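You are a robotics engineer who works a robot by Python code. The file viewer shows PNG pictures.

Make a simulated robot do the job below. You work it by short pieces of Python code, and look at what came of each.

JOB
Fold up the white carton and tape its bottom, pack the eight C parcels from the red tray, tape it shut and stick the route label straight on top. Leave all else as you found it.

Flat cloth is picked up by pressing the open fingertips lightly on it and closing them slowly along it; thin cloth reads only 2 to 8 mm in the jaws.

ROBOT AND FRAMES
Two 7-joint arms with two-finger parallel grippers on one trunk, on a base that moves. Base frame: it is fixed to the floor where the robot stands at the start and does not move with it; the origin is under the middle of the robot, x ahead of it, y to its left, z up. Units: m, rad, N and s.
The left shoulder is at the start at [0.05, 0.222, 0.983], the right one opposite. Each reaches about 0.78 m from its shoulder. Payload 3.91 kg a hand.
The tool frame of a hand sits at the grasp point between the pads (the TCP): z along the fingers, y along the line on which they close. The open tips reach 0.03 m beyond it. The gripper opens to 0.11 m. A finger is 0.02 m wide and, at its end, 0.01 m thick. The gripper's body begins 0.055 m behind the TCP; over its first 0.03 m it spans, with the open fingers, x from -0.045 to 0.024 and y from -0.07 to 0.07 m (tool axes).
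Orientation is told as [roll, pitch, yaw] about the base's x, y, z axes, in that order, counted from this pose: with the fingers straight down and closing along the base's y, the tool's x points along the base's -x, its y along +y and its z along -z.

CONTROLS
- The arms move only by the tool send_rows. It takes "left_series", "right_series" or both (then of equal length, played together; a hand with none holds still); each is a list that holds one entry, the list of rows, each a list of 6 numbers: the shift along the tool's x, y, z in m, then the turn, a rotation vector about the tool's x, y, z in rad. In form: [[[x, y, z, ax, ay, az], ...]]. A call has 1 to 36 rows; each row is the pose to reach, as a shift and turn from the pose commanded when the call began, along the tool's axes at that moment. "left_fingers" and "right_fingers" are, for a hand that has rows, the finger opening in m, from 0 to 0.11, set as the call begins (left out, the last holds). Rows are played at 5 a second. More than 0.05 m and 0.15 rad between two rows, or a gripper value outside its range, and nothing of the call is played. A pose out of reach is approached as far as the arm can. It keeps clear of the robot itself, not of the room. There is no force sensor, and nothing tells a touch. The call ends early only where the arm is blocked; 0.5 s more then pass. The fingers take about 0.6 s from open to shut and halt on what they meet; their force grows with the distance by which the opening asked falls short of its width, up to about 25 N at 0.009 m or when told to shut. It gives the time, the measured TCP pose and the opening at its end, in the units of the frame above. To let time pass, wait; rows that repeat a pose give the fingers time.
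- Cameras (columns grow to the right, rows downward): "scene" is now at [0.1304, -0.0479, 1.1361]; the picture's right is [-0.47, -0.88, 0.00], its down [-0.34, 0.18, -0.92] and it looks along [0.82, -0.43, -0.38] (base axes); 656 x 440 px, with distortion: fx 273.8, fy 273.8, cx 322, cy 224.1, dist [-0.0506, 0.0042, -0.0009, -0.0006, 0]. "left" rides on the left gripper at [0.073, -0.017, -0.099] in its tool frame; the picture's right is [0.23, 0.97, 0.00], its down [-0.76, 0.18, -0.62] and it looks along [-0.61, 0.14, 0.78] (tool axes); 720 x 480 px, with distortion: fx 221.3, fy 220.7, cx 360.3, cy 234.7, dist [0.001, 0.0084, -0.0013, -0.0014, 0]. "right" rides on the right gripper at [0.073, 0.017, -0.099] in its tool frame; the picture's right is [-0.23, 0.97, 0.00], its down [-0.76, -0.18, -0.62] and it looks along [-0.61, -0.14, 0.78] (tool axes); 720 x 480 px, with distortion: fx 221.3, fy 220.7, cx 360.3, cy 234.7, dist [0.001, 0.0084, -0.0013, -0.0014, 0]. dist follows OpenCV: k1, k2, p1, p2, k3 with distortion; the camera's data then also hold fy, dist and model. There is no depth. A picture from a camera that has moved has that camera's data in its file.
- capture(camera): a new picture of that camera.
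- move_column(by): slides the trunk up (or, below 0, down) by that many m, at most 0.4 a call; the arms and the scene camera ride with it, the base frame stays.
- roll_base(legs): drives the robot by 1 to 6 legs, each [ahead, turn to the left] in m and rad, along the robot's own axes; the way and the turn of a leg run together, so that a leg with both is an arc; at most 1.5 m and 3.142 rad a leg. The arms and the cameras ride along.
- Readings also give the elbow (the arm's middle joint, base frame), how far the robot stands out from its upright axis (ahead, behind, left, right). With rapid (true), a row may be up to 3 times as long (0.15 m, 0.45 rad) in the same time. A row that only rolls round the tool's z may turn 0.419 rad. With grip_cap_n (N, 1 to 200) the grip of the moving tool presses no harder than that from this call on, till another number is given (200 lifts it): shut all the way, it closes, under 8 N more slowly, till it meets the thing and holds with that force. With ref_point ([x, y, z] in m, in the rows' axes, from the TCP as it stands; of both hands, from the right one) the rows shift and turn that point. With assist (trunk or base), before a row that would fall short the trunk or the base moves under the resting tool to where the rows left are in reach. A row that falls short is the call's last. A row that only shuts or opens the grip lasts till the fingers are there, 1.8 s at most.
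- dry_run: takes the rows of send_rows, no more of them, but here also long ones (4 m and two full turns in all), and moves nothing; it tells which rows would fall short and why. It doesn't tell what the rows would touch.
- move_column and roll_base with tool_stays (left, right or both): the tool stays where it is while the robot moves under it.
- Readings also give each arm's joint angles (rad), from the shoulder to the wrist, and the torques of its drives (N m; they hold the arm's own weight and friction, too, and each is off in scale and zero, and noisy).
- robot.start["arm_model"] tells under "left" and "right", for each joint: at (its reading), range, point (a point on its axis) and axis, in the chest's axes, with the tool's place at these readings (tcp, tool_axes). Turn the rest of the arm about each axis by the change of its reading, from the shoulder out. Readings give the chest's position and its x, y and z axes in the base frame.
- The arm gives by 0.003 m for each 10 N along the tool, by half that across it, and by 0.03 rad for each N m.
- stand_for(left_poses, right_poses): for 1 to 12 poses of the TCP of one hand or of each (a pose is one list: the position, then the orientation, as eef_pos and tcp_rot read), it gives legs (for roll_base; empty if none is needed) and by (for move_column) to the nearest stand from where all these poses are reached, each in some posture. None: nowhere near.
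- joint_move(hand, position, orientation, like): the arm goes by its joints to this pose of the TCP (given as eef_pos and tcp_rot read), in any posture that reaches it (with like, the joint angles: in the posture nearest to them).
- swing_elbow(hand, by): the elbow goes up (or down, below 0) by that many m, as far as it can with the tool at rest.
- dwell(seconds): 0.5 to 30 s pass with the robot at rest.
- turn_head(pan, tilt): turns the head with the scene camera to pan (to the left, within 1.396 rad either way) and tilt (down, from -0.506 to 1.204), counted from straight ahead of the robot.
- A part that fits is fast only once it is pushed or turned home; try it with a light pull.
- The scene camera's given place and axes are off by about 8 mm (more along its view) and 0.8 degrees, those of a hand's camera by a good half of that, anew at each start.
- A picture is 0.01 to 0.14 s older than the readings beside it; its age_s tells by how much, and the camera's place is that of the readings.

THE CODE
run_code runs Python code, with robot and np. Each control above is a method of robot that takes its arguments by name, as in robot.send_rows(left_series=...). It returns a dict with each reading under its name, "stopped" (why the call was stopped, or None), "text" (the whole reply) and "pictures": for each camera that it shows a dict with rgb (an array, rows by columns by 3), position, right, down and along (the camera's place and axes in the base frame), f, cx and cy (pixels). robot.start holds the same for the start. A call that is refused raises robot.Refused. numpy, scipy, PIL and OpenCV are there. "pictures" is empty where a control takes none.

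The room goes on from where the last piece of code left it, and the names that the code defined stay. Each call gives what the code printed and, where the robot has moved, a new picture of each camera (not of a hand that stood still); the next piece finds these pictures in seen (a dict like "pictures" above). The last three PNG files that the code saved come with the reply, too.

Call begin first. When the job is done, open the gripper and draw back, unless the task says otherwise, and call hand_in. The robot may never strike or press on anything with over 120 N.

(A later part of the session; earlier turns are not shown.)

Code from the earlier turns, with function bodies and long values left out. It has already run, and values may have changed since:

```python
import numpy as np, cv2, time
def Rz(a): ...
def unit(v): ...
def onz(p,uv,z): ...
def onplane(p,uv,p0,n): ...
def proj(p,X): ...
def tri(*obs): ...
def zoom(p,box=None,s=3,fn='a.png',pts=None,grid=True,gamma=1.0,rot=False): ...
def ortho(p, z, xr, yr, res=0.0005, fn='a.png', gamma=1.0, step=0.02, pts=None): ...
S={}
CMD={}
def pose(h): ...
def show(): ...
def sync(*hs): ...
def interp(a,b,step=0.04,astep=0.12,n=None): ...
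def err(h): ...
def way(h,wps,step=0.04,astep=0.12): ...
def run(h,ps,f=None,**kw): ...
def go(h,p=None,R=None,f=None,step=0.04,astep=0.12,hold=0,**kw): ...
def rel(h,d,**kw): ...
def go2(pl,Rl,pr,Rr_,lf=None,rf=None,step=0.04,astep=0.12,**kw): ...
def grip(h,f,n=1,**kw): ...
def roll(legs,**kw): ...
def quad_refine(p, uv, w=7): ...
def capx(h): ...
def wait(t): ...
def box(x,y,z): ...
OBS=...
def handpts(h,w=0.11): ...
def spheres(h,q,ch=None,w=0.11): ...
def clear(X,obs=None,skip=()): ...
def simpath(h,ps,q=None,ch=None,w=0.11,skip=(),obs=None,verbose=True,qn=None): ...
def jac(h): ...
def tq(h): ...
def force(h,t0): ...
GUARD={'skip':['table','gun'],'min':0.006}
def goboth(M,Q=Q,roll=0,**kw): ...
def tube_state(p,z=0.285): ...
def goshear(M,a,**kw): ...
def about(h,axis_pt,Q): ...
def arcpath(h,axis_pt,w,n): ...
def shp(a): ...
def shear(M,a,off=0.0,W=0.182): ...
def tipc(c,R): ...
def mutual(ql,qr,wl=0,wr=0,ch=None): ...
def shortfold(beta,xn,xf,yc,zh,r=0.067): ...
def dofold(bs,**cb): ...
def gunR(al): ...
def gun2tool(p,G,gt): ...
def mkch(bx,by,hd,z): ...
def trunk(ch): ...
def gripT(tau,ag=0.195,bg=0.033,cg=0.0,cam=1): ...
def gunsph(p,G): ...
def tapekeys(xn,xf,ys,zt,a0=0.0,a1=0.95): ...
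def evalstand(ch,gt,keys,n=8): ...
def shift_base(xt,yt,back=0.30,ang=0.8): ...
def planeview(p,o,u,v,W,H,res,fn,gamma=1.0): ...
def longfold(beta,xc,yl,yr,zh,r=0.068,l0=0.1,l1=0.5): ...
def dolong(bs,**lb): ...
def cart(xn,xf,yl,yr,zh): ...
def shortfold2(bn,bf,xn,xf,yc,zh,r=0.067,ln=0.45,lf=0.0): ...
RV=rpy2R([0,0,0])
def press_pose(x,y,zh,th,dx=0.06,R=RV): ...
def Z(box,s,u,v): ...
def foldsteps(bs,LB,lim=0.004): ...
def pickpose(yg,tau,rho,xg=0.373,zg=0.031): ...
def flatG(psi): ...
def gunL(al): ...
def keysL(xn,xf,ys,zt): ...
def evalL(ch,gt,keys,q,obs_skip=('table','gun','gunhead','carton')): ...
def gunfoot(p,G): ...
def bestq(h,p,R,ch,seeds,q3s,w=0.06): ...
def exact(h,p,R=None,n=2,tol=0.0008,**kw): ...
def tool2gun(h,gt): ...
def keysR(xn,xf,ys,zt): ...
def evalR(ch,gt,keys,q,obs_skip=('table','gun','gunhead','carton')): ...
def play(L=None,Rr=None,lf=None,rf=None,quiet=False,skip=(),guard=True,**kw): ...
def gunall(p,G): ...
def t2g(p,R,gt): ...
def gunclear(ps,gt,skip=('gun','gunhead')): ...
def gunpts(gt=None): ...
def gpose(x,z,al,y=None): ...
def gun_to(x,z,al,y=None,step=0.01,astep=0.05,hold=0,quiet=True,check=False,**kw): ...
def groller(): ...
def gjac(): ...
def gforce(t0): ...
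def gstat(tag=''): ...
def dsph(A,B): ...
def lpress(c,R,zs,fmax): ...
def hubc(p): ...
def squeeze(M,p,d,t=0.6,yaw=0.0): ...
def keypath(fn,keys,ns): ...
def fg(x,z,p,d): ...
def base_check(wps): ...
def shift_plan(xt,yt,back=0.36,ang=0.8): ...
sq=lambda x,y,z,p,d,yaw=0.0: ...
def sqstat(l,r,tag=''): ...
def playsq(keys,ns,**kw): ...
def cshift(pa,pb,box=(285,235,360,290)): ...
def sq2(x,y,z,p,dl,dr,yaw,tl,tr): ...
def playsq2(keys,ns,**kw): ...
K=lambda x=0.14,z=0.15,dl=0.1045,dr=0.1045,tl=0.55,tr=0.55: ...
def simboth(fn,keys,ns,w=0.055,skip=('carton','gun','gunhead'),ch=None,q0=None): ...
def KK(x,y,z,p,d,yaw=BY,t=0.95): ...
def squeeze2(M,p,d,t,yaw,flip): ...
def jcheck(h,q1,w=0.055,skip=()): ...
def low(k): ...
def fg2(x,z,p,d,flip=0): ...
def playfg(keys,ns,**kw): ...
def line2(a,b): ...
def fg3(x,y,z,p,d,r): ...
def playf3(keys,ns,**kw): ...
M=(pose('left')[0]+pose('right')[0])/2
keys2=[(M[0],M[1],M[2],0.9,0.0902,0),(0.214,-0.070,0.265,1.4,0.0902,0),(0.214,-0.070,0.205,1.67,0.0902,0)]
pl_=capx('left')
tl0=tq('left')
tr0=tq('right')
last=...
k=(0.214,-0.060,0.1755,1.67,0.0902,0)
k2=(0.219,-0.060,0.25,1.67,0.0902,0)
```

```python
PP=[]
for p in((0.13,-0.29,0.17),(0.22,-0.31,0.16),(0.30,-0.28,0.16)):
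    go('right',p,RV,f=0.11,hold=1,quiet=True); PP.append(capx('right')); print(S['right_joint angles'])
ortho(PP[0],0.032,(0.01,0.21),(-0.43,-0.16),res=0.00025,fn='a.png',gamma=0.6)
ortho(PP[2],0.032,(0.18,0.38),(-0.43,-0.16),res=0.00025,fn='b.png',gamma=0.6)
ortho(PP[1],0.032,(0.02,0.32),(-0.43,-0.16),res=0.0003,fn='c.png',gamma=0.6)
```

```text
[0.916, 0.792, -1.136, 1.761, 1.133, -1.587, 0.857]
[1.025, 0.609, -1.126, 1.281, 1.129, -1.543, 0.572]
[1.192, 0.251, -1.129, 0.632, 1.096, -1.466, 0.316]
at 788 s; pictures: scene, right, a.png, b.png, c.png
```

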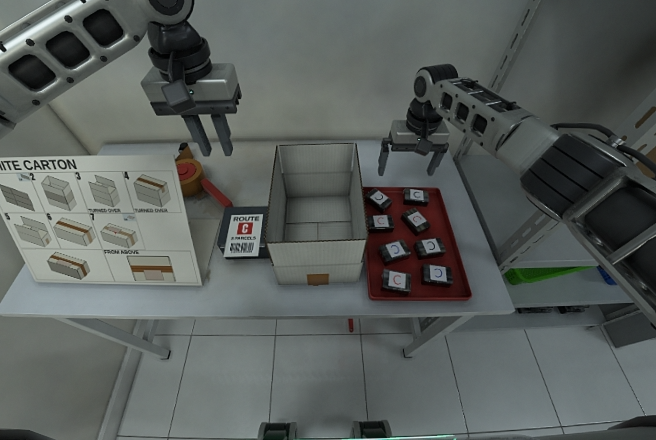

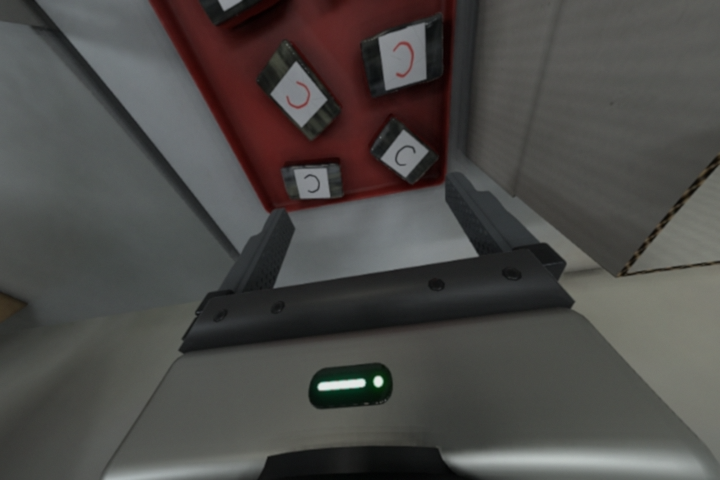

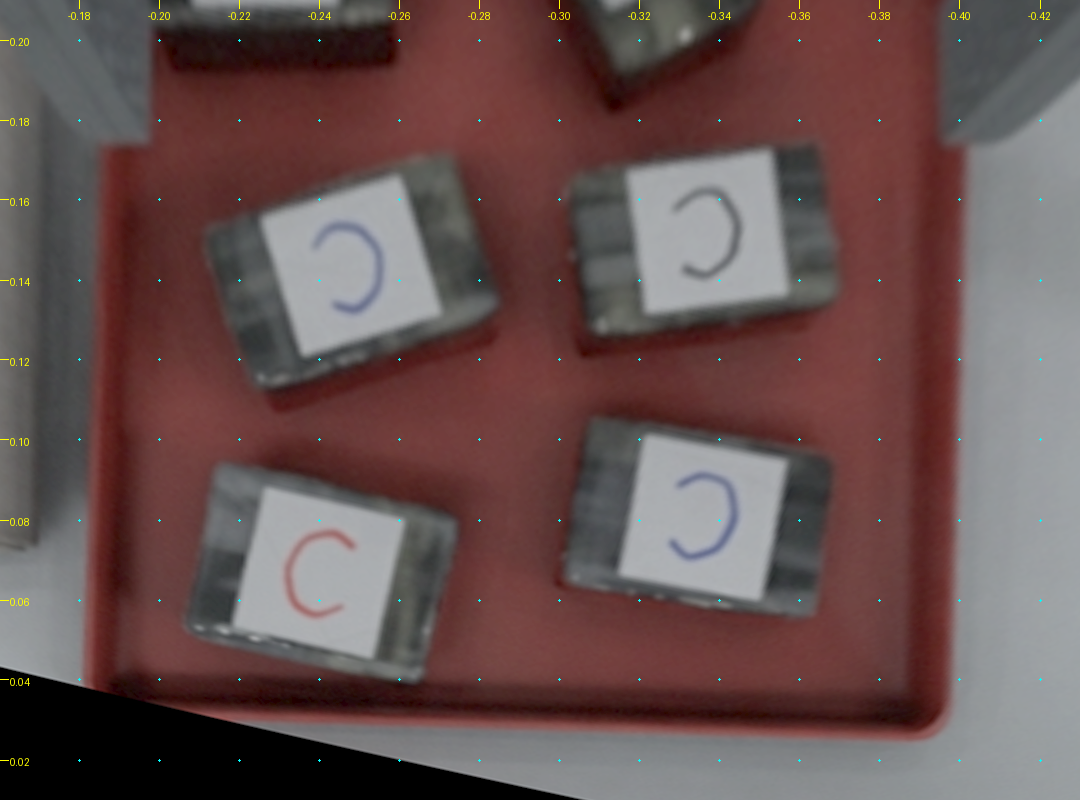

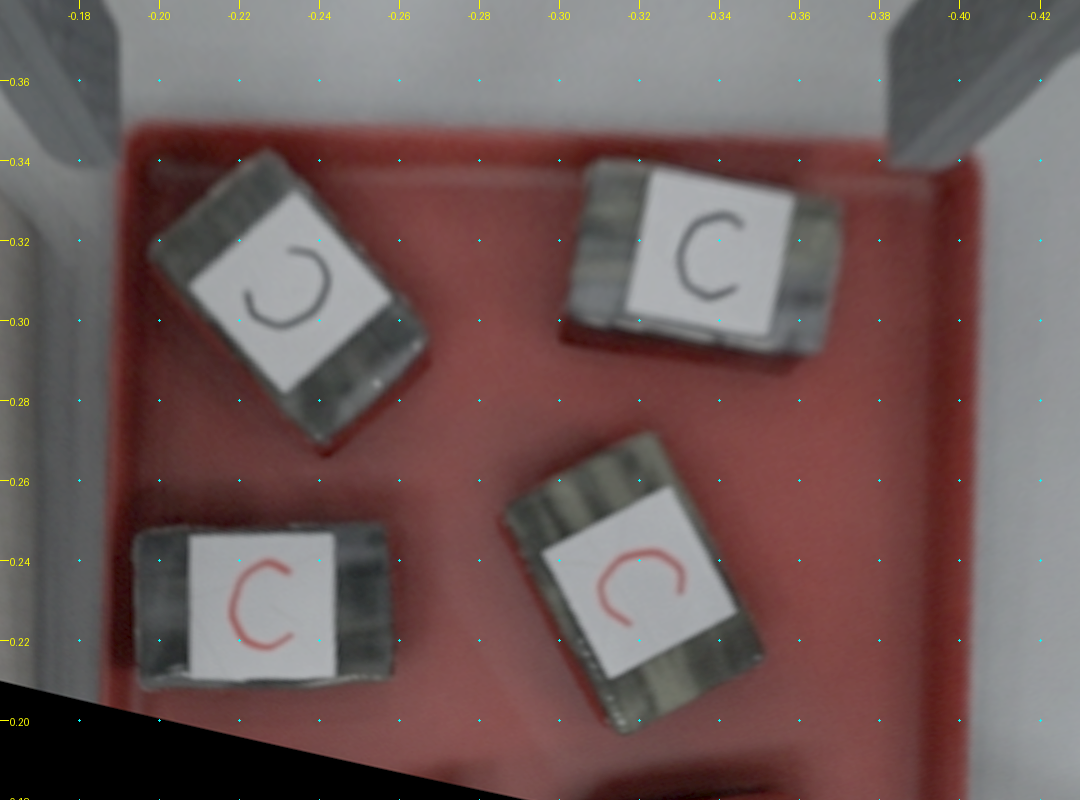

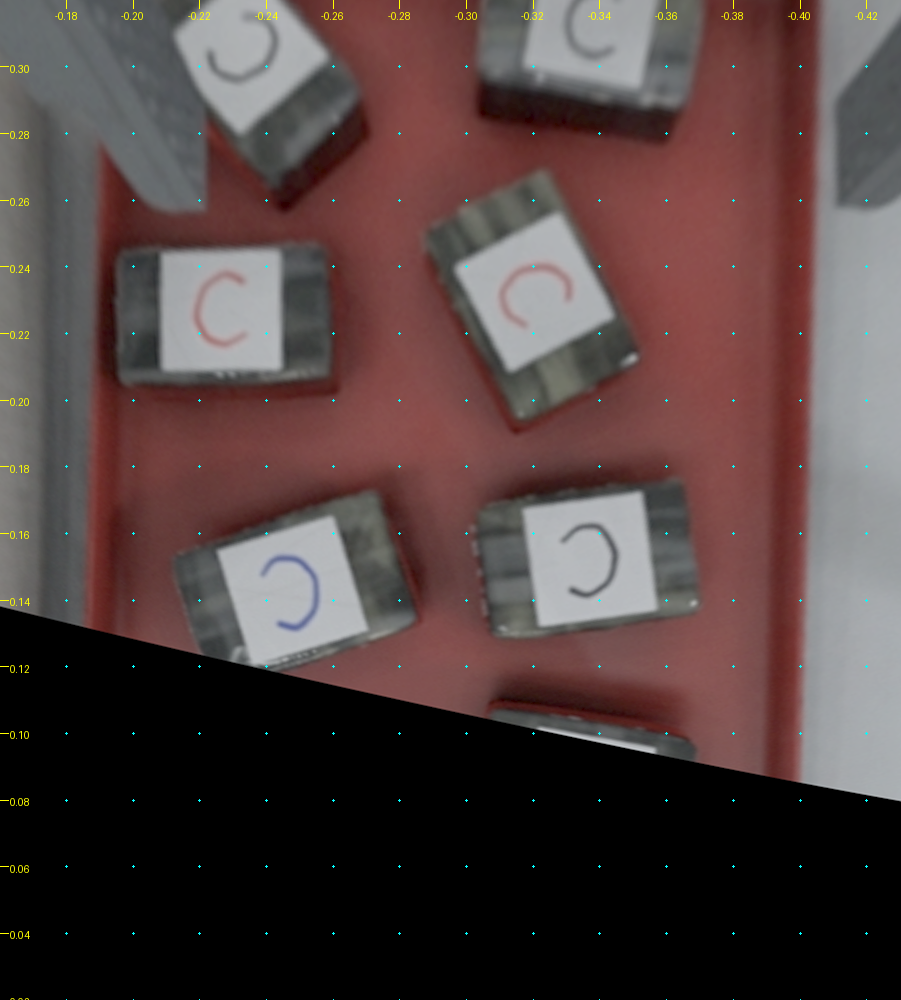

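```python
def opx(u,v,x1,y1,res): return np.array([x1-v*res,y1-u*res,0.032])
A=lambda u,v:opx(u,v,0.21,-0.16,0.00025); B=lambda u,v:opx(u,v,0.38,-0.16,0.00025)
LAB={1:[A(264,487),A(405,518),A(376,658),A(233,627)],2:[A(646,433),A(789,458),A(763,600),A(619,575)],3:[A(261,214),A(400,174),A(442,314),A(302,356)],4:[A(627,168),A(772,149),A(790,296),A(644,315)],
5:[B(189,534),B(334,534),B(336,679),B(189,680)],6:[B(541,551),B(671,484),B(738,613),B(609,679)],7:[B(294,188),B(393,298),B(286,394),B(188,286)],8:[B(653,168),B(796,197),B(769,336),B(625,311)]}
PAR={}
for i,c in LAB.items():
    c=np.array(c); src=PP[0] if i<=4 else PP[2]
    c=onz(src,proj(src,c),0.024); obs=[]
    for p in PP:
        uv=proj(p,c)
        if np.all(uv[:,1]>6) and np.all(uv[:,1]<205):
            q=quad_refine(p,uv,w=4)
            if np.abs(q-uv).max()<4: obs.append((p,q))
    if len(obs)>1:
        T=[tri(*[(p,q[k]) for p,q in obs]) for k in range(4)]; X=np.array([t[0] for t in T]); r=max(max(t[1]) for t in T)
    else: X=onz(*obs[0],0.024); r=-1
    e=(X[1]-X[0])+(X[2]-X[3]); e2=(X[3]-X[0])+(X[2]-X[1])
    a=(np.arctan2(e[1],e[0])+np.arctan2(e2[1],e2[0])+np.pi/2*0)
    long_=e if i not in(6,7) else (e2 if i==6 else e)
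    PAR[i]=(X.mean(0),np.arctan2(long_[1],long_[0]))
    print(i,len(obs),X.mean(0),'side',np.round([np.linalg.norm(e)/2,np.linalg.norm(e2)/2],4),'long axis deg %.1f'%np.degrees(PAR[i][1]),'res',r)
go('right',(0.25,-0.27,0.27),RV,quiet=True); go('right',(0.17,-0.06,0.27),RV,quiet=True,hold=1,skip=()) if False else None
show()
```

```text
1 1 [ 0.0674 -0.2385  0.024 ] side [0.0372 0.0371] long axis deg -102.6 res -1
2 1 [ 0.0816 -0.3378  0.024 ] side [0.0374 0.0372] long axis deg -100.5 res -1
3 1 [ 0.1468 -0.2469  0.024 ] side [0.0378 0.0378] long axis deg -73.2 res -1
4 2 [ 0.1524 -0.3372  0.0309] side [0.0364 0.0362] long axis deg -82.5 res 0.0001
5 2 [ 0.2286 -0.2249  0.0276] side [0.0367 0.0368] long axis deg -89.1 res 0.0002
6 2 [ 0.2348 -0.3209  0.0269] side [0.0371 0.0368] long axis deg -152.0 res 0.0002
7 1 [ 0.31   -0.2314  0.024 ] side [0.0376 0.0375] long axis deg -137.9 res -1
8 1 [ 0.3201 -0.34    0.024 ] side [0.0372 0.0374] long axis deg -101.7 res -1
left [0.1783 0.0971 0.3294] [-0.003 -0.003 -0.009] w 0.0249 q [1.407, 0.646, -1.237, 1.618, 1.449, -1.806, 0.929] elb [-0.0028  0.3094  0.455 ]
right [ 0.2494 -0.2702  0.268 ] [0.008 0.001 0.003] w 0.1098 q [1.246, 0.496, -1.094, 1.225, 1.197, -1.756, 0.621] elb [ 0.0069 -0.4215  0.414 ]
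base [-0.2992 -0.0739  0.001 ] chest [-0.3006 -0.074   0.489 ] travel [-0.483, 0.0] t 789.0
at 789 s; pictures: scene, right
```

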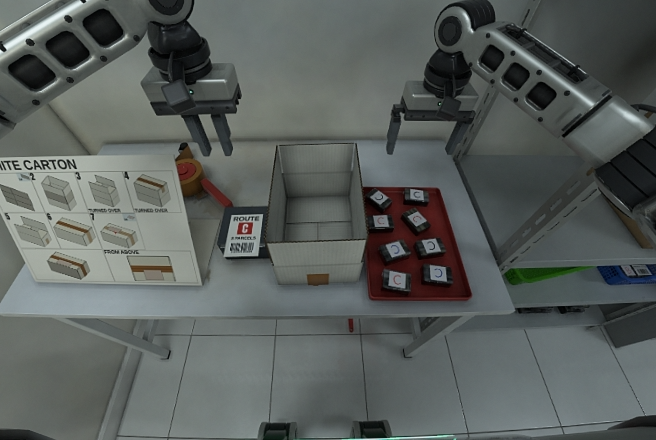

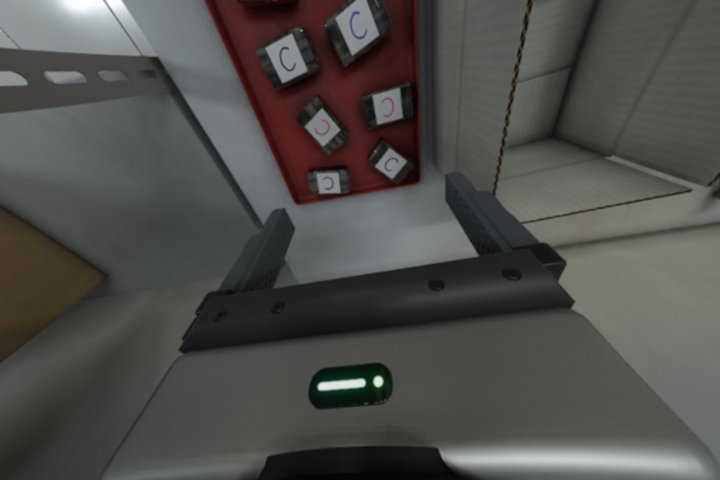

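```python
for i,c in LAB.items():
    if i in(4,5,6): continue
    c=np.array(c); src=PP[0] if i<=4 else PP[2]
    X=onz(src,quad_refine(src,proj(src,c),w=4),0.028); PAR[i]=(X.mean(0),PAR[i][1]); print(i,PAR[i])
p=PP[0]; tp,tR=p['tool']
for uv in((181,351),(575,305),(211,299),(528,250)):
    X=onplane(p,uv,tp+tR@[0.022,0,0],tR[:,0]); print(uv,np.round(tR.T@(X-tp),4))
go('left',(0.06,0.24,0.37),RV,quiet=True)
CC=[]
for q in((0.17,-0.075,0.27),(0.27,-0.04,0.27)):
    go('right',q,RV,hold=1,quiet=True); CC.append(capx('right'))
zoom(CC[0],(150,0,600,300),2.8,'a.png',gamma=0.7); zoom(CC[1],(150,0,600,300),2.8,'b.png',gamma=0.7)
```

```text
1 (array([ 0.0671, -0.2391,  0.028 ]), np.float64(-1.7911328598386014))
2 (array([ 0.0811, -0.3367,  0.028 ]), np.float64(-1.7542852153432884))
3 (array([ 0.1453, -0.2473,  0.028 ]), np.float64(-1.27833766047137))
7 (array([ 0.3086, -0.2319,  0.028 ]), np.float64(-2.4065672291354163))
8 (array([ 0.3185, -0.3387,  0.028 ]), np.float64(-1.7743752182038124))
(181, 351) [ 0.022  -0.0527 -0.0744]
(575, 305) [ 0.022   0.0551 -0.0745]
(211, 299) [ 0.022  -0.0538 -0.0557]
(528, 250) [ 0.022   0.0555 -0.0553]
at 794 s; pictures: scene, right, left, a.png, b.png
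```

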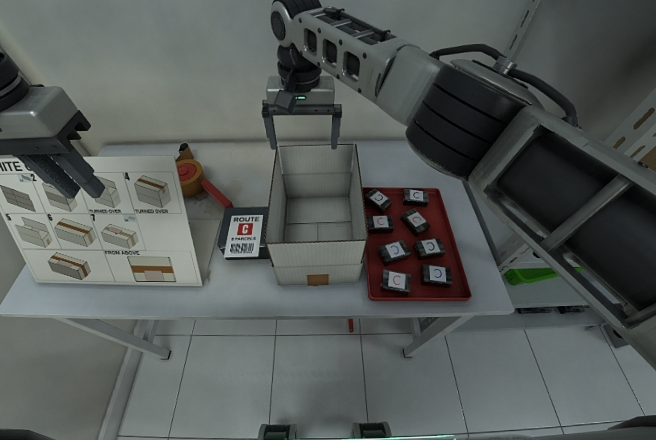

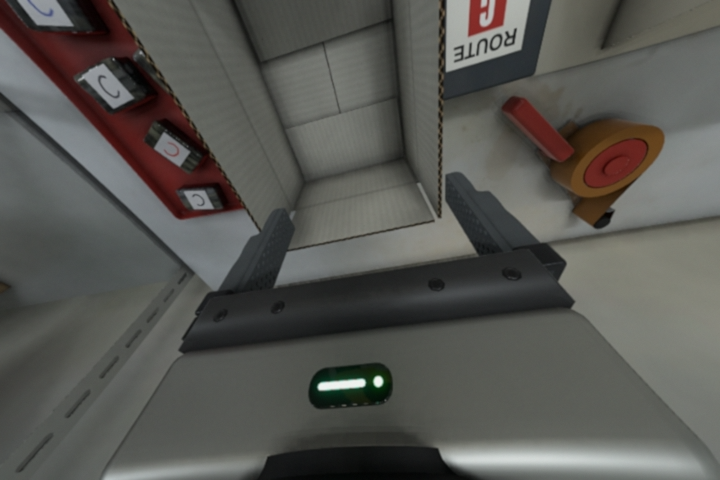

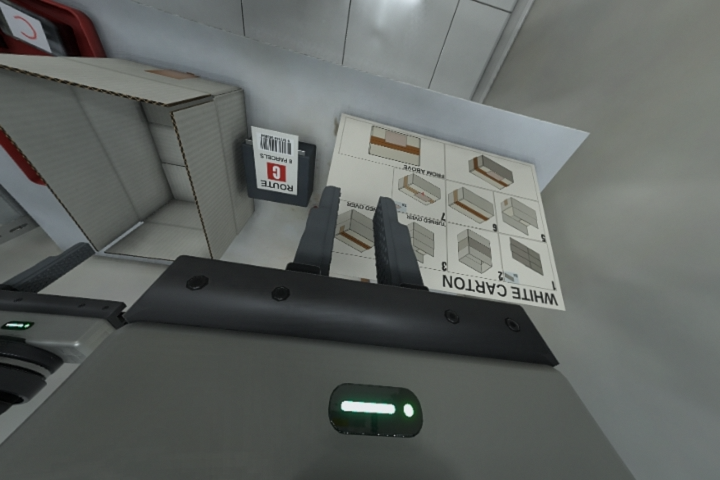

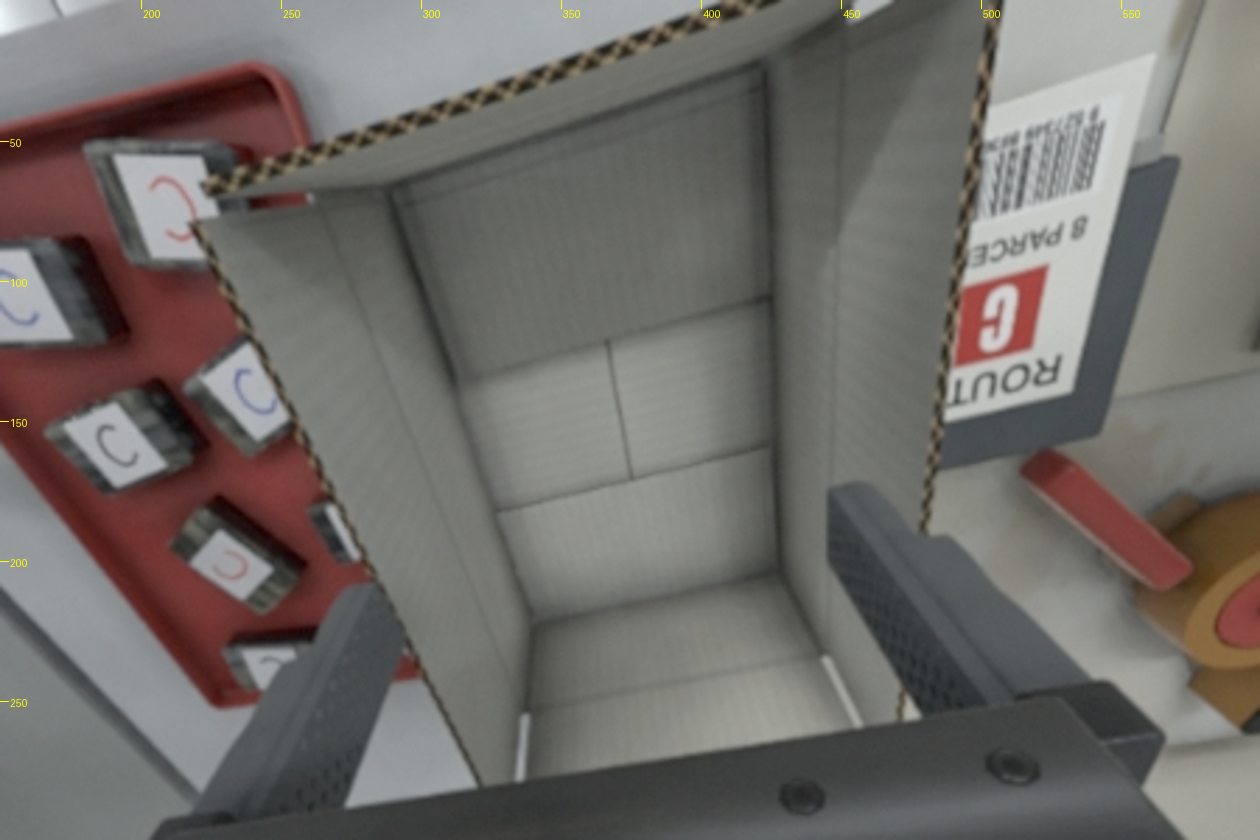

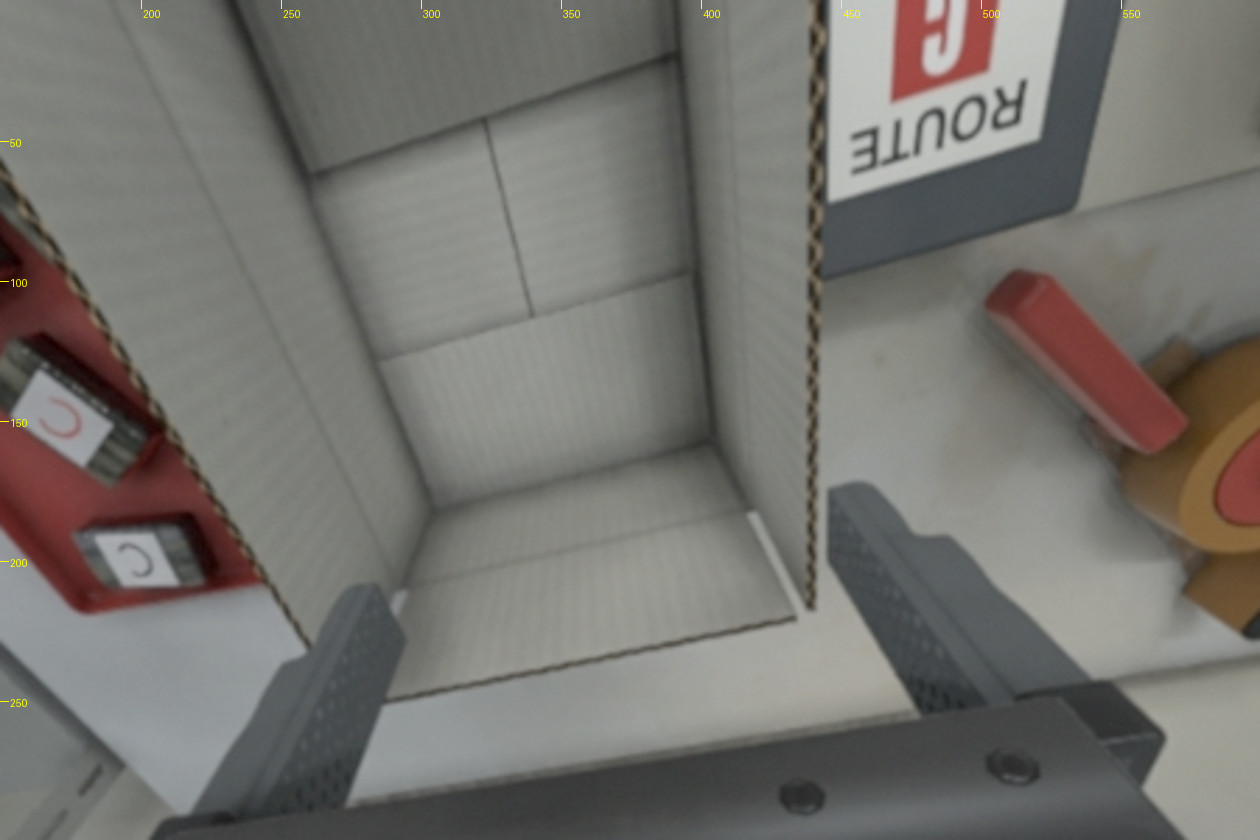

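```python
bx_=(150,0,600,300)
for n,a,b in(('near flap tip',(608,341),(485,120)),('far flap tip',(632,479),(534,317)),('FL floor',(779,571),(711,439)),('FR floor',(533,621),(433,510)),('FL crease',(825,655),(752,512)),('nearflap R',(458,383),(312,176)),('nearflap L',(772,297),(678,52))):
    print(n,tri((CC[0],Z(bx_,2.8,*a)),(CC[1],Z(bx_,2.8,*b))))
for n,a,z in(('NL floor',(762,66),0.007),('NR floor',(388,188),0.007),('near top R',(205,187),0.195),('near top mid',(765,2),0.195),('right top N',(195,223),0.198),('left top',(995,10),0.198),('left top',(930,500),0.198),('NR crease',(312,198),0.103)):
    print(n,onz(CC[0],Z(bx_,2.8,*a),z))
for n,a,z in(('far top L',(795,619),0.195),('far top R',(390,702),0.195),('left top F',(810,608),0.198),('right top',(310,650),0.198)):
    print(n,onz(CC[1],Z(bx_,2.8,*a),z))
```

```text
near flap tip (array([ 0.1662, -0.063 ,  0.    ]), [0.0001, 0.0001])
far flap tip (array([ 0.2477, -0.0639, -0.0033]), [0.0003, 0.0003])
FL floor (array([0.3313, 0.0224, 0.0056]), [0.0002, 0.0002])
FR floor (array([ 0.3396, -0.1568, -0.0026]), [0.0015, 0.0015])
FL crease (array([0.3403, 0.0281, 0.0902]), [0.0002, 0.0002])
nearflap R (array([ 0.168 , -0.1495,  0.0018]), [0.0007, 0.0007])
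nearflap L (array([0.1641, 0.0251, 0.0042]), [0.0, 0.0])
NL floor [0.0755 0.0235 0.007 ]
NR floor [ 0.0786 -0.1505  0.007 ]
near top R [ 0.076  -0.1447  0.195 ]
near top mid [ 0.0744 -0.0178  0.195 ]
right top N [ 0.0816 -0.1495  0.198 ]
left top [0.0863 0.0258 0.198 ]
left top [0.1915 0.0259 0.198 ]
NR crease [ 0.0788 -0.1538  0.103 ]
far top L [0.3309 0.0212 0.195 ]
far top R [ 0.3352 -0.1346  0.195 ]
left top F [0.3251 0.0256 0.198 ]
right top [ 0.3029 -0.1501  0.198 ]
at 794 s; pictures: none, as the robot has not moved
```

```python
_hp0=globals().get('_hp0') or handpts
def handpts(h,w=0.11):
    P=_hp0(h,w).copy()
    if w<0.08:
        m=(np.abs(np.abs(P[:,1])-0.055)<1e-6)&(P[:,3]==0.017); P[m,1]=np.sign(P[m,1])*0.045
    return P
OBS.pop('carton',None)
WALLS={'cn':box((0.071,0.077),(-0.155,0.03),(0,0.198)),'cf':box((0.332,0.340),(-0.155,0.03),(0,0.198)),'cl':box((0.072,0.34),(0.0245,0.032),(0,0.199)),'cr':box((0.072,0.34),(-0.156,-0.1485),(0,0.199))}
OBS.update(WALLS); OBS['tray']=box((0.025,0.36),(-0.42,-0.18),(0,0.003))
def Yaw(a): return Rz(a)@RV
ZP=0.039; OFF=0.008
def pickpose(i,side,z=ZP):
    c,phi=PAR[i]; yaw=phi+(np.pi if side=='L' else 0); R=Yaw(yaw)
    p=np.array([c[0],c[1],z])+OFF*R[:,0]; return p,R,yaw
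def placepose(x,side,z):
    return np.array([x,-0.030 if side=='L' else -0.094,z]),Yaw(np.pi/2 if side=='L' else -np.pi/2)
def carry(i,side,x,z):
    p,R,yaw=pickpose(i,side); q,Rq=placepose(x,side,z); xm=np.clip(x,0.165,0.245)
    up=np.array([p[0],min(p[1],-0.245),0.12])
    return [(p,R),(p+[0,0,0.03],R),(up,R),(np.r_[np.clip(p[0],0.14,0.27),up[1],0.25],Rq),(np.r_[xm,q[1],0.25],Rq),(np.r_[xm,q[1],z+0.05],Rq),(np.r_[x,q[1],z+0.035],Rq),(q,Rq)]
def dense(wps,step=0.04,astep=0.12):
    out=[wps[0]]
    for a,b in zip(wps[:-1],wps[1:]): out+=interp(a,b,step,astep)
    return out
PLAN=[(5,'L',0.263,0.0425),(3,'L',0.147,0.0425),(7,'L',0.205,0.0395),(8,'R',0.263,0.0425),(2,'R',0.147,0.0425),(4,'R',0.205,0.0395),(6,'R',0.205,0.065)]
for bx,cz in((-0.20,0.489),(-0.23,0.489)):
    ch=mkch(bx,-0.074,0,cz); print(bx,cz); q=np.array(S['right_joint angles'])
    for i,side,x,z in PLAN:
        W=carry(i,side,x,z); P=dense(W[::-1]); P=P[len(dense(W[::-1][:4])):]+dense(W)+dense(W[::-1][:4])
        qs,me,mm,wo=simpath('right',P,q=q,ch=ch,w=0.056,skip=['gun','gunhead','table','tray'],verbose=False); q=qs[-1]; qs=np.array(qs)
        print(i,'err %.3f margin %.2f'%(me,mm),wo,'min',np.round(qs.min(0),1),'max',np.round(qs.max(0),1))
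```

```text
-0.2 0.489
5 err 0.000 margin 0.29 (0.005, 'shelf', 5) min [ 0.9 -0.1 -1.5  0.8  1.  -1.7 -0.7] max [ 1.3  0.7 -1.3  1.8  1.3 -1.3 -0.3]
3 err 0.000 margin 0.22 (0.008, 'cl', 29) min [ 0.8  0.1 -1.6  1.4  0.9 -1.8 -0.7] max [ 1.2  0.9 -1.2  2.2  1.3 -1.2 -0.1]
7 err 0.000 margin 0.26 (0.008, 'cl', 36) min [ 0.9  0.  -1.6  1.1  1.  -1.7 -0.6] max [ 1.2  0.7 -1.3  1.7  1.3 -1.3  0. ]
8 err 0.000 margin 0.01 (0.005, 'cr', 32) min [ 0.8  0.1 -1.1  1.   0.7 -2.   2.1] max [ 1.   0.7 -0.7  1.7  1.1 -1.4  2.6]
2 err 0.000 margin 0.00 (-0.001, 'cr', 32) min [ 0.3  0.2 -1.3  1.6  0.7 -2.   2.5] max [ 1.   1.1 -0.8  2.3  1.3 -1.3  2.9]
4 err 0.000 margin 0.03 (-0.001, 'cr', 35) min [ 0.4  0.2 -1.3  1.3  0.8 -2.   2.2] max [ 1.   1.  -0.8  2.2  1.3 -1.3  2.8]
6 err 0.000 margin 0.00 (0.007, 'cr', 42) min [ 0.3  0.2 -1.2  1.4  0.4 -2.   2.3] max [ 1.   0.8 -0.3  1.8  1.2 -1.6  3. ]
-0.23 0.489
5 err 0.000 margin 0.17 (0.007, 'cf', 31) min [ 0.9 -0.2 -1.5  0.5  1.1 -1.7 -0.8] max [ 1.3  0.7 -1.3  1.7  1.3 -1.2 -0.4]
3 err 0.000 margin 0.24 (0.008, 'cl', 29) min [ 0.8  0.1 -1.6  1.3  1.  -1.8 -0.8] max [ 1.2  0.9 -1.2  2.1  1.3 -1.2 -0.2]
7 err 0.000 margin 0.28 (0.008, 'cl', 36) min [ 1.  -0.  -1.5  0.8  1.  -1.7 -0.7] max [ 1.3  0.6 -1.3  1.5  1.3 -1.2 -0.1]
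8 err 0.000 margin 0.06 (0.007, 'cr', 30) min [ 0.8 -0.  -1.1  0.7  0.7 -1.9  2. ] max [ 1.   0.7 -0.8  1.5  1.  -1.3  2.6]
2 err 0.000 margin 0.00 (-0.001, 'cr', 32) min [ 0.3  0.2 -1.3  1.5  0.7 -2.   2.5] max [ 1.   1.  -0.7  2.1  1.2 -1.3  2.8]
4 err 0.000 margin 0.03 (0.001, 'cr', 35) min [ 0.5  0.1 -1.2  1.2  0.8 -2.   2.2] max [ 1.   0.9 -0.7  2.1  1.2 -1.4  2.7]
6 err 0.000 margin 0.00 (0.007, 'cr', 42) min [ 0.5  0.1 -1.1  1.3  0.5 -2.   2.2] max [ 1.   0.7 -0.4  1.7  1.1 -1.5  3. ]
at 794 s; pictures: none, as the robot has not moved
```

```python
go('right',(0.17,-0.25,0.27),Yaw(0.8),f=0.058,quiet=True)
roll([[0.08,0]]); wait(.5); sync()
LS=0.0367/2
def locate(i,zl=0.028,show_=True):
    p=capx('right'); c,phi=PAR[i]; e=np.array([np.cos(phi),np.sin(phi),0]); n=np.array([-e[1],e[0],0]); c=np.r_[c[:2],zl]
    C=np.array([c-LS*e-LS*n,c+LS*e-LS*n,c+LS*e+LS*n,c-LS*e+LS*n]); uv=proj(p,C); q=quad_refine(p,uv,w=6); X=onz(p,q,zl)
    e2=(X[1]-X[0])+(X[2]-X[3]); n2=(X[3]-X[0])+(X[2]-X[1]); ph=np.arctan2(*(unit(e2)+Rz(-np.pi/2)@unit(n2))[1::-1])
    ph=phi+(ph-phi+np.pi)%(2*np.pi)-np.pi; s=np.array([np.linalg.norm(e2),np.linalg.norm(n2)])/2
    good=np.abs(s-0.0367).max()<0.002 and np.linalg.norm(X.mean(0)-c)<0.008
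    print('parcel',i,'shift mm',np.round((X.mean(0)-c)*1000,1),'dphi %.3f'%(ph-phi),'side',s,'ok' if good else 'BAD')
    if good: PAR[i]=(X.mean(0),ph)
    if show_: m=q.mean(0); zoom(p,(m[0]-110,m[1]-90,m[0]+110,m[1]+110),3,'a.png',pts=q,gamma=0.7,grid=False)
    return good
def hover(i,side,z=0.125):
    p,R,yaw=pickpose(i,side,z); cur=CMD['right']
    hi=np.array([np.clip(p[0],0.14,0.27),min(p[1],-0.245),max(cur[0][2],0.2)])
    ps=way('right',[(hi,R if abs(np.cos(yaw))<0.4 else Yaw(np.sign(yaw)*np.pi/2)),(p,R)]); ps+=[ps[-1]]
    run('right',ps,0.058,quiet=True); print('q',S['right_joint angles'],'elb',S['right_elbow'],clear(spheres('right',S['right_joint angles'],w=0.058),skip=['table','tray']))
    return locate(i)
hover(5,'L')
```

```text
base [-0.2205 -0.0728 -0.004 ]
q [1.033, 0.618, -1.388, 1.573, 1.138, -1.436, -0.644] elb [ 0.0435 -0.4525  0.3637] (0.03, 'cr')
parcel 5 shift mm [-0.3  1.  -0. ] dphi -0.011 side [0.0367 0.0369] ok
at 800 s; pictures: scene, right, left, a.png
```

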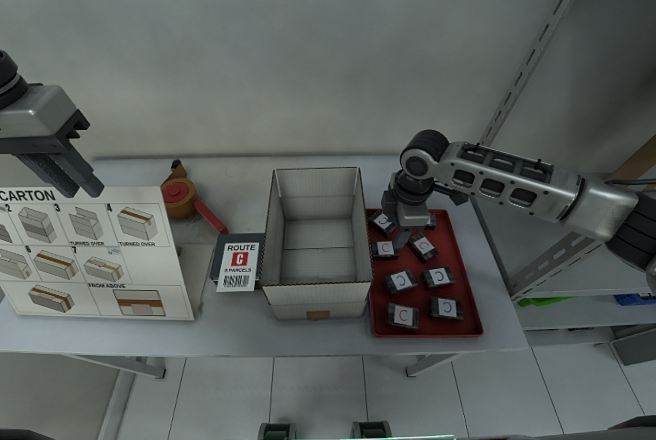

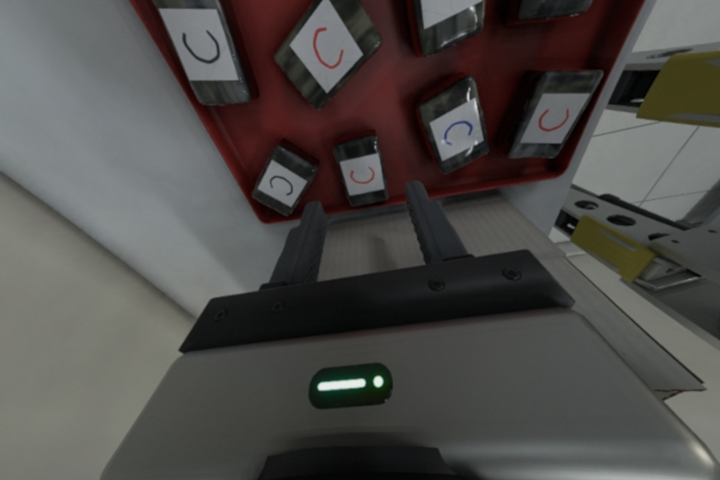

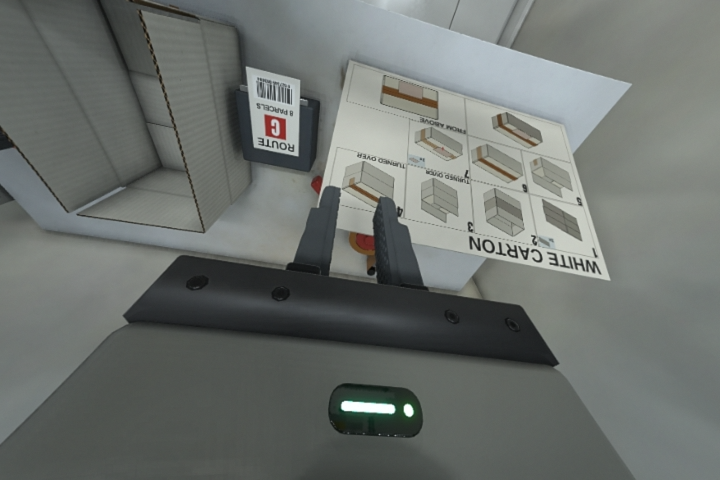

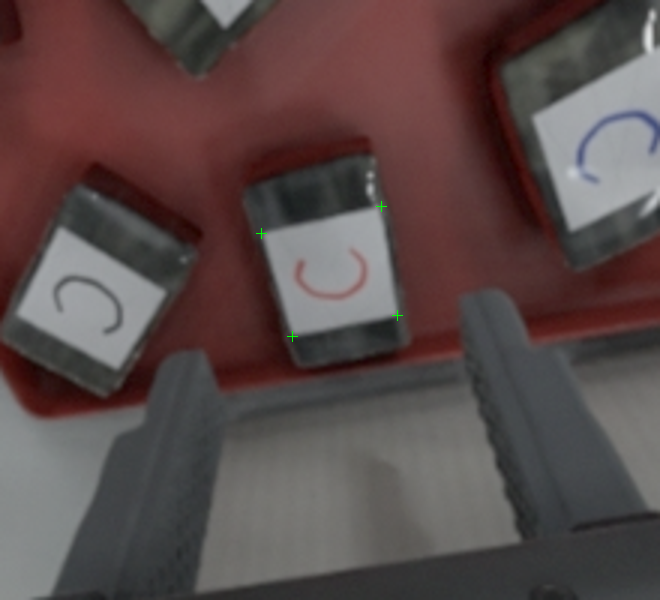

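```python
def pick(i,side,w=0.052,dy=0.0,z=ZP,pose_=None):
    p,R,yaw=pickpose(i,side,z) if pose_ is None else pose_
    p=p+dy*R[:,1]
    go('right',p+[0,0,0.028],R,f=w,hold=1,quiet=True)
    e=err('right')[0]; p=p-np.r_[e[:2],0]*0.7; t0=tq('right')
    go('right',p+[0,0,0.014],R,step=0.008,quiet=True); e1=err('right')[0]; F1=force('right',t0)
    if e1[2]>0.0035: print('blocked early',e1,F1); rel('right',(0,0,0.03),quiet=True); return False
    go('right',p,R,step=0.008,quiet=True); e2=err('right')[0]; F2=force('right',t0)
    print('down err',np.round(e1*1000,1),np.round(e2*1000,1),'F',np.round(F2,1))
    if e2[2]>0.0035: rel('right',(0,0,0.03),quiet=True); return False
    grip('right',0.0,n=1,quiet=True,grip_cap_n=12); grip('right',0.0,n=2,quiet=True); print('width',S['right_width'],'err',np.round(err('right')[0]*1000,1))
    rel('right',(0,0,0.04),step=0.015,quiet=True); print('lifted width',S['right_width'])
    return True
pick(5,'L')
```

```text
down err [-2.2 -0.6  0.8] [-1.9  0.3  2. ] F [-0.4  1.   0.9]
width 0.0435 err [-1.9  0.2  2. ]
lifted width 0.0435
at 805 s; pictures: scene, right
```

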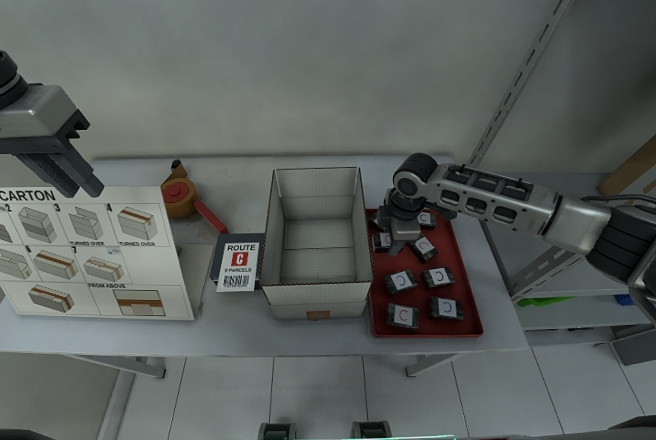

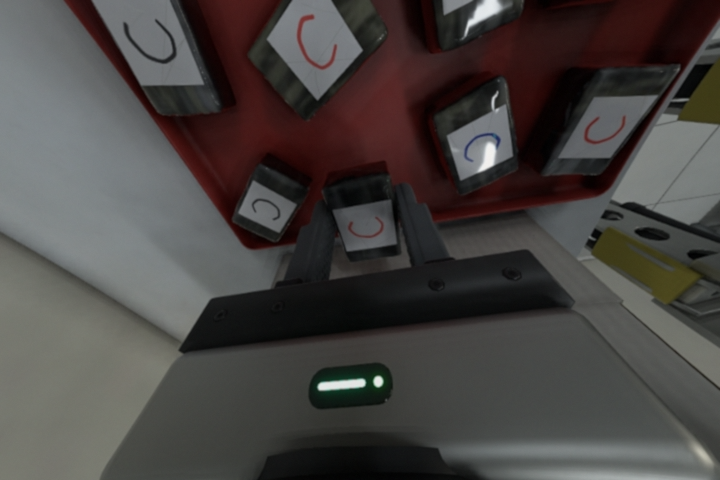

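```python
def over(x,side,z=0.10):
    p,R=CMD['right']; q,Rq=placepose(x,side,z); xm=np.clip(x,0.165,0.245)
    up=np.array([p[0],min(p[1],-0.24),0.13])
    ps=way('right',[(up,R),(np.r_[np.clip(p[0],0.14,0.27),up[1],0.255],Rq),(np.r_[xm,q[1],0.255],Rq)],step=0.035)
    run('right',ps+[ps[-1]],quiet=True); e=err('right')[0]; print('above err',np.round(e*1000,1),'w',S['right_width'],'q',S['right_joint angles'],'elb',S['right_elbow'])
    go('right',np.r_[xm,q[1]-e[1]*0.5,z],Rq,step=0.025,quiet=True,skip=('tray',)); print('in err',np.round(err('right')[0]*1000,1),pose('right')[0])
GUARD['min']=0.004
over(0.263,'L')
```

```text
above err [-0.5 -0.5  1.7] w 0.0435 q [1.304, 0.031, -1.332, 1.258, 1.246, -1.702, -0.403] elb [ 0.115  -0.2877  0.4138]
in err [ 0.  -0.5  2.5] [ 0.245  -0.0302  0.1025]
at 810 s; pictures: scene, right
```

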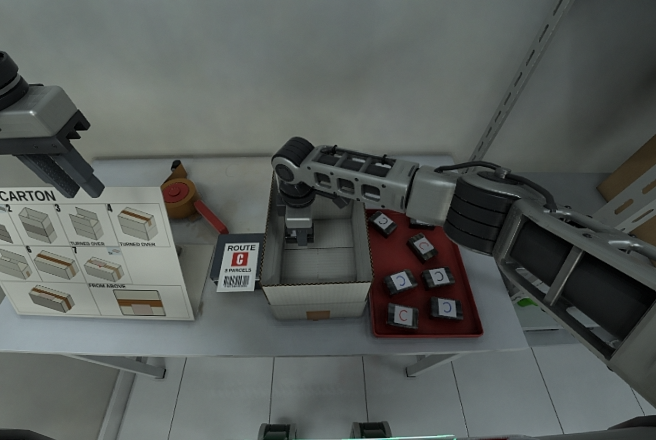

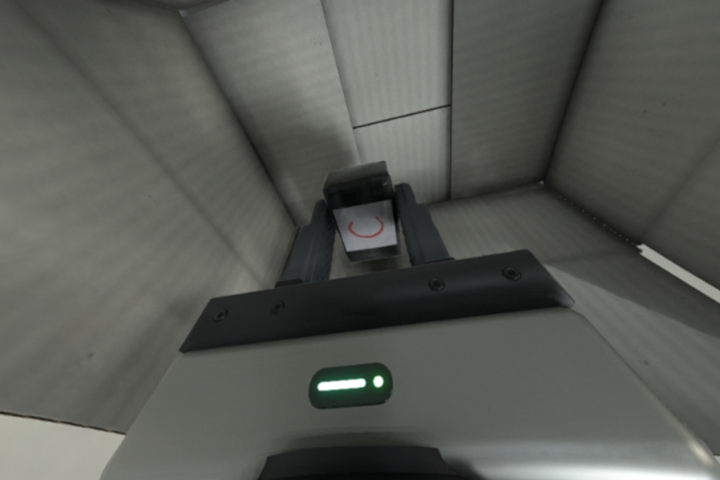

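```python
def setdown(x,side,zexp,wopen=0.052):
    q,R=placepose(x,side,zexp); sk=('tray','cn','cf')
    ps=way('right',[(q+[0,0,0.045],R),(q+[0,0,0.016],R)],step=0.02); run('right',ps,quiet=True,skip=sk)
    e=err('right')[0]; q[:2]-=0.7*e[:2]
    go('right',q+[0,0,0.009],R,quiet=True,skip=sk); t0=tq('right'); e0=err('right')[0][2]; log=[]
    for dz in(0.005,0.002,-0.0005,-0.003,-0.0055,-0.008):
        go('right',q+[0,0,dz],R,quiet=True,skip=sk); F=force('right',t0)[2]; ez=err('right')[0][2]; log.append((round(pose('right')[0][2],4),round(F,1),round(ez*1000,1)))
        if F>3.0 or ez-e0>0.003: break
    print('touch',log,pose('right')[0])
    go('right',np.r_[CMD['right'][0][:2],CMD['right'][0][2]+0.0015],R,quiet=True,skip=sk)
    grip('right',wopen,n=2,quiet=True,skip=sk); xm=np.clip(x,0.165,0.245)
    ps=way('right',[(CMD['right'][0]+[0,0,0.035],R)],step=0.012); run('right',ps,quiet=True,skip=sk); p=capx('right')
    ps=way('right',[(np.r_[xm,q[1],0.11],R),(np.r_[xm,q[1],0.25],R)],step=0.035); run('right',ps,quiet=True,skip=sk)
    zoom(p,(180,60,560,330),2,'b.png',gamma=0.7,grid=False)
setdown(0.265,'L',0.0435)
```

```text
touch [(np.float64(0.0489), np.float64(0.2), np.float64(0.4)), (np.float64(0.0471), np.float64(-0.0), np.float64(1.6)), (np.float64(0.0445), np.float64(1.2), np.float64(1.5)), (np.float64(0.043), np.float64(1.2), np.float64(2.5)), (np.float64(0.0419), np.float64(7.7), np.float64(3.9))] [ 0.2667 -0.0301  0.0419]
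at 819 s; pictures: scene, right, b.png
```

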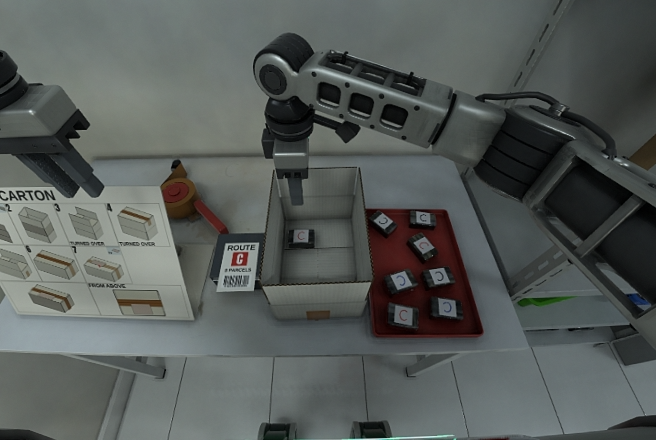

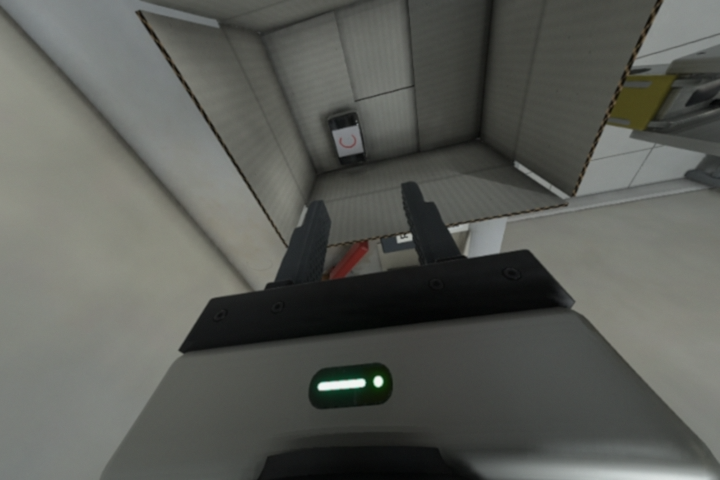

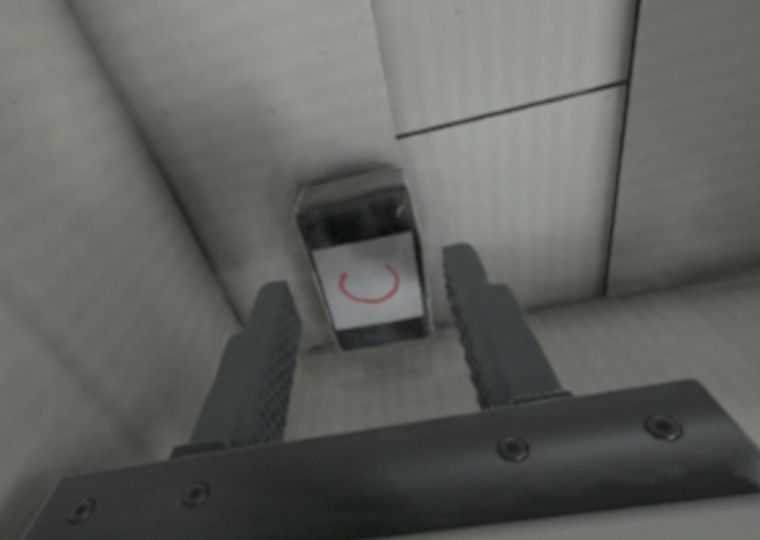

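```python
def hover(i,side,z=0.125):
    p,R,yaw=pickpose(i,side,z); cur=CMD['right']
    Rm=Yaw(np.pi/2 if side=='L' else -np.pi/2)
    hi=np.array([np.clip(p[0],0.14,0.27),min(p[1],-0.245),0.25]); mid=np.array([p[0],min(p[1],-0.24),0.17])
    ps=way('right',[(hi,Rm),(mid,R),(p,R)]); ps+=[ps[-1]]
    run('right',ps,0.058,quiet=True); print('q',S['right_joint angles'],'elb',S['right_elbow'],clear(spheres('right',S['right_joint angles'],w=0.058),skip=['table','tray']))
    return locate(i)
def pack(i,side,x,zexp,w=0.056,dy=0.0):
    if not hover(i,side): return False
    if not pick(i,side,w,dy): return False
    if not 0.036<S['right_width']<0.052: print('odd width'); return False
    over(x,side); 
    if S['right_width']<0.036: print('lost'); return False
    setdown(x,side,zexp,wopen=S['right_width']+0.008); return True
pack(3,'L',0.145,0.042)
```

```text
q [0.965, 0.822, -1.44, 1.93, 1.079, -1.424, -0.747] elb [ 0.0053 -0.499   0.3686] (0.04, 'cr')
parcel 3 shift mm [-1.9  2.6 -0. ] dphi 0.002 side [0.0373 0.0374] ok
down err [-1.  -0.1  0.4] [-0.5  0.3  1.9] F [ 0.3 -0.2 -0.1]
width 0.0465 err [-0.5  0.4  1.8]
lifted width 0.0465
above err [-0.3 -1.  -0.7] w 0.0465 q [1.244, 0.113, -1.354, 1.63, 1.25, -1.754, -0.12] elb [ 0.1093 -0.3093  0.3966]
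in err [-0.6 -0.1  2.1] [ 0.1644 -0.0296  0.1021]
touch [(np.float64(0.0484), np.float64(-0.2), np.float64(1.4)), (np.float64(0.0452), np.float64(0.4), np.float64(1.2)), (np.float64(0.0442), np.float64(3.1), np.float64(2.7))] [ 0.145  -0.0291  0.0442]
at 842 s; pictures: scene, right, a.png, b.png
```

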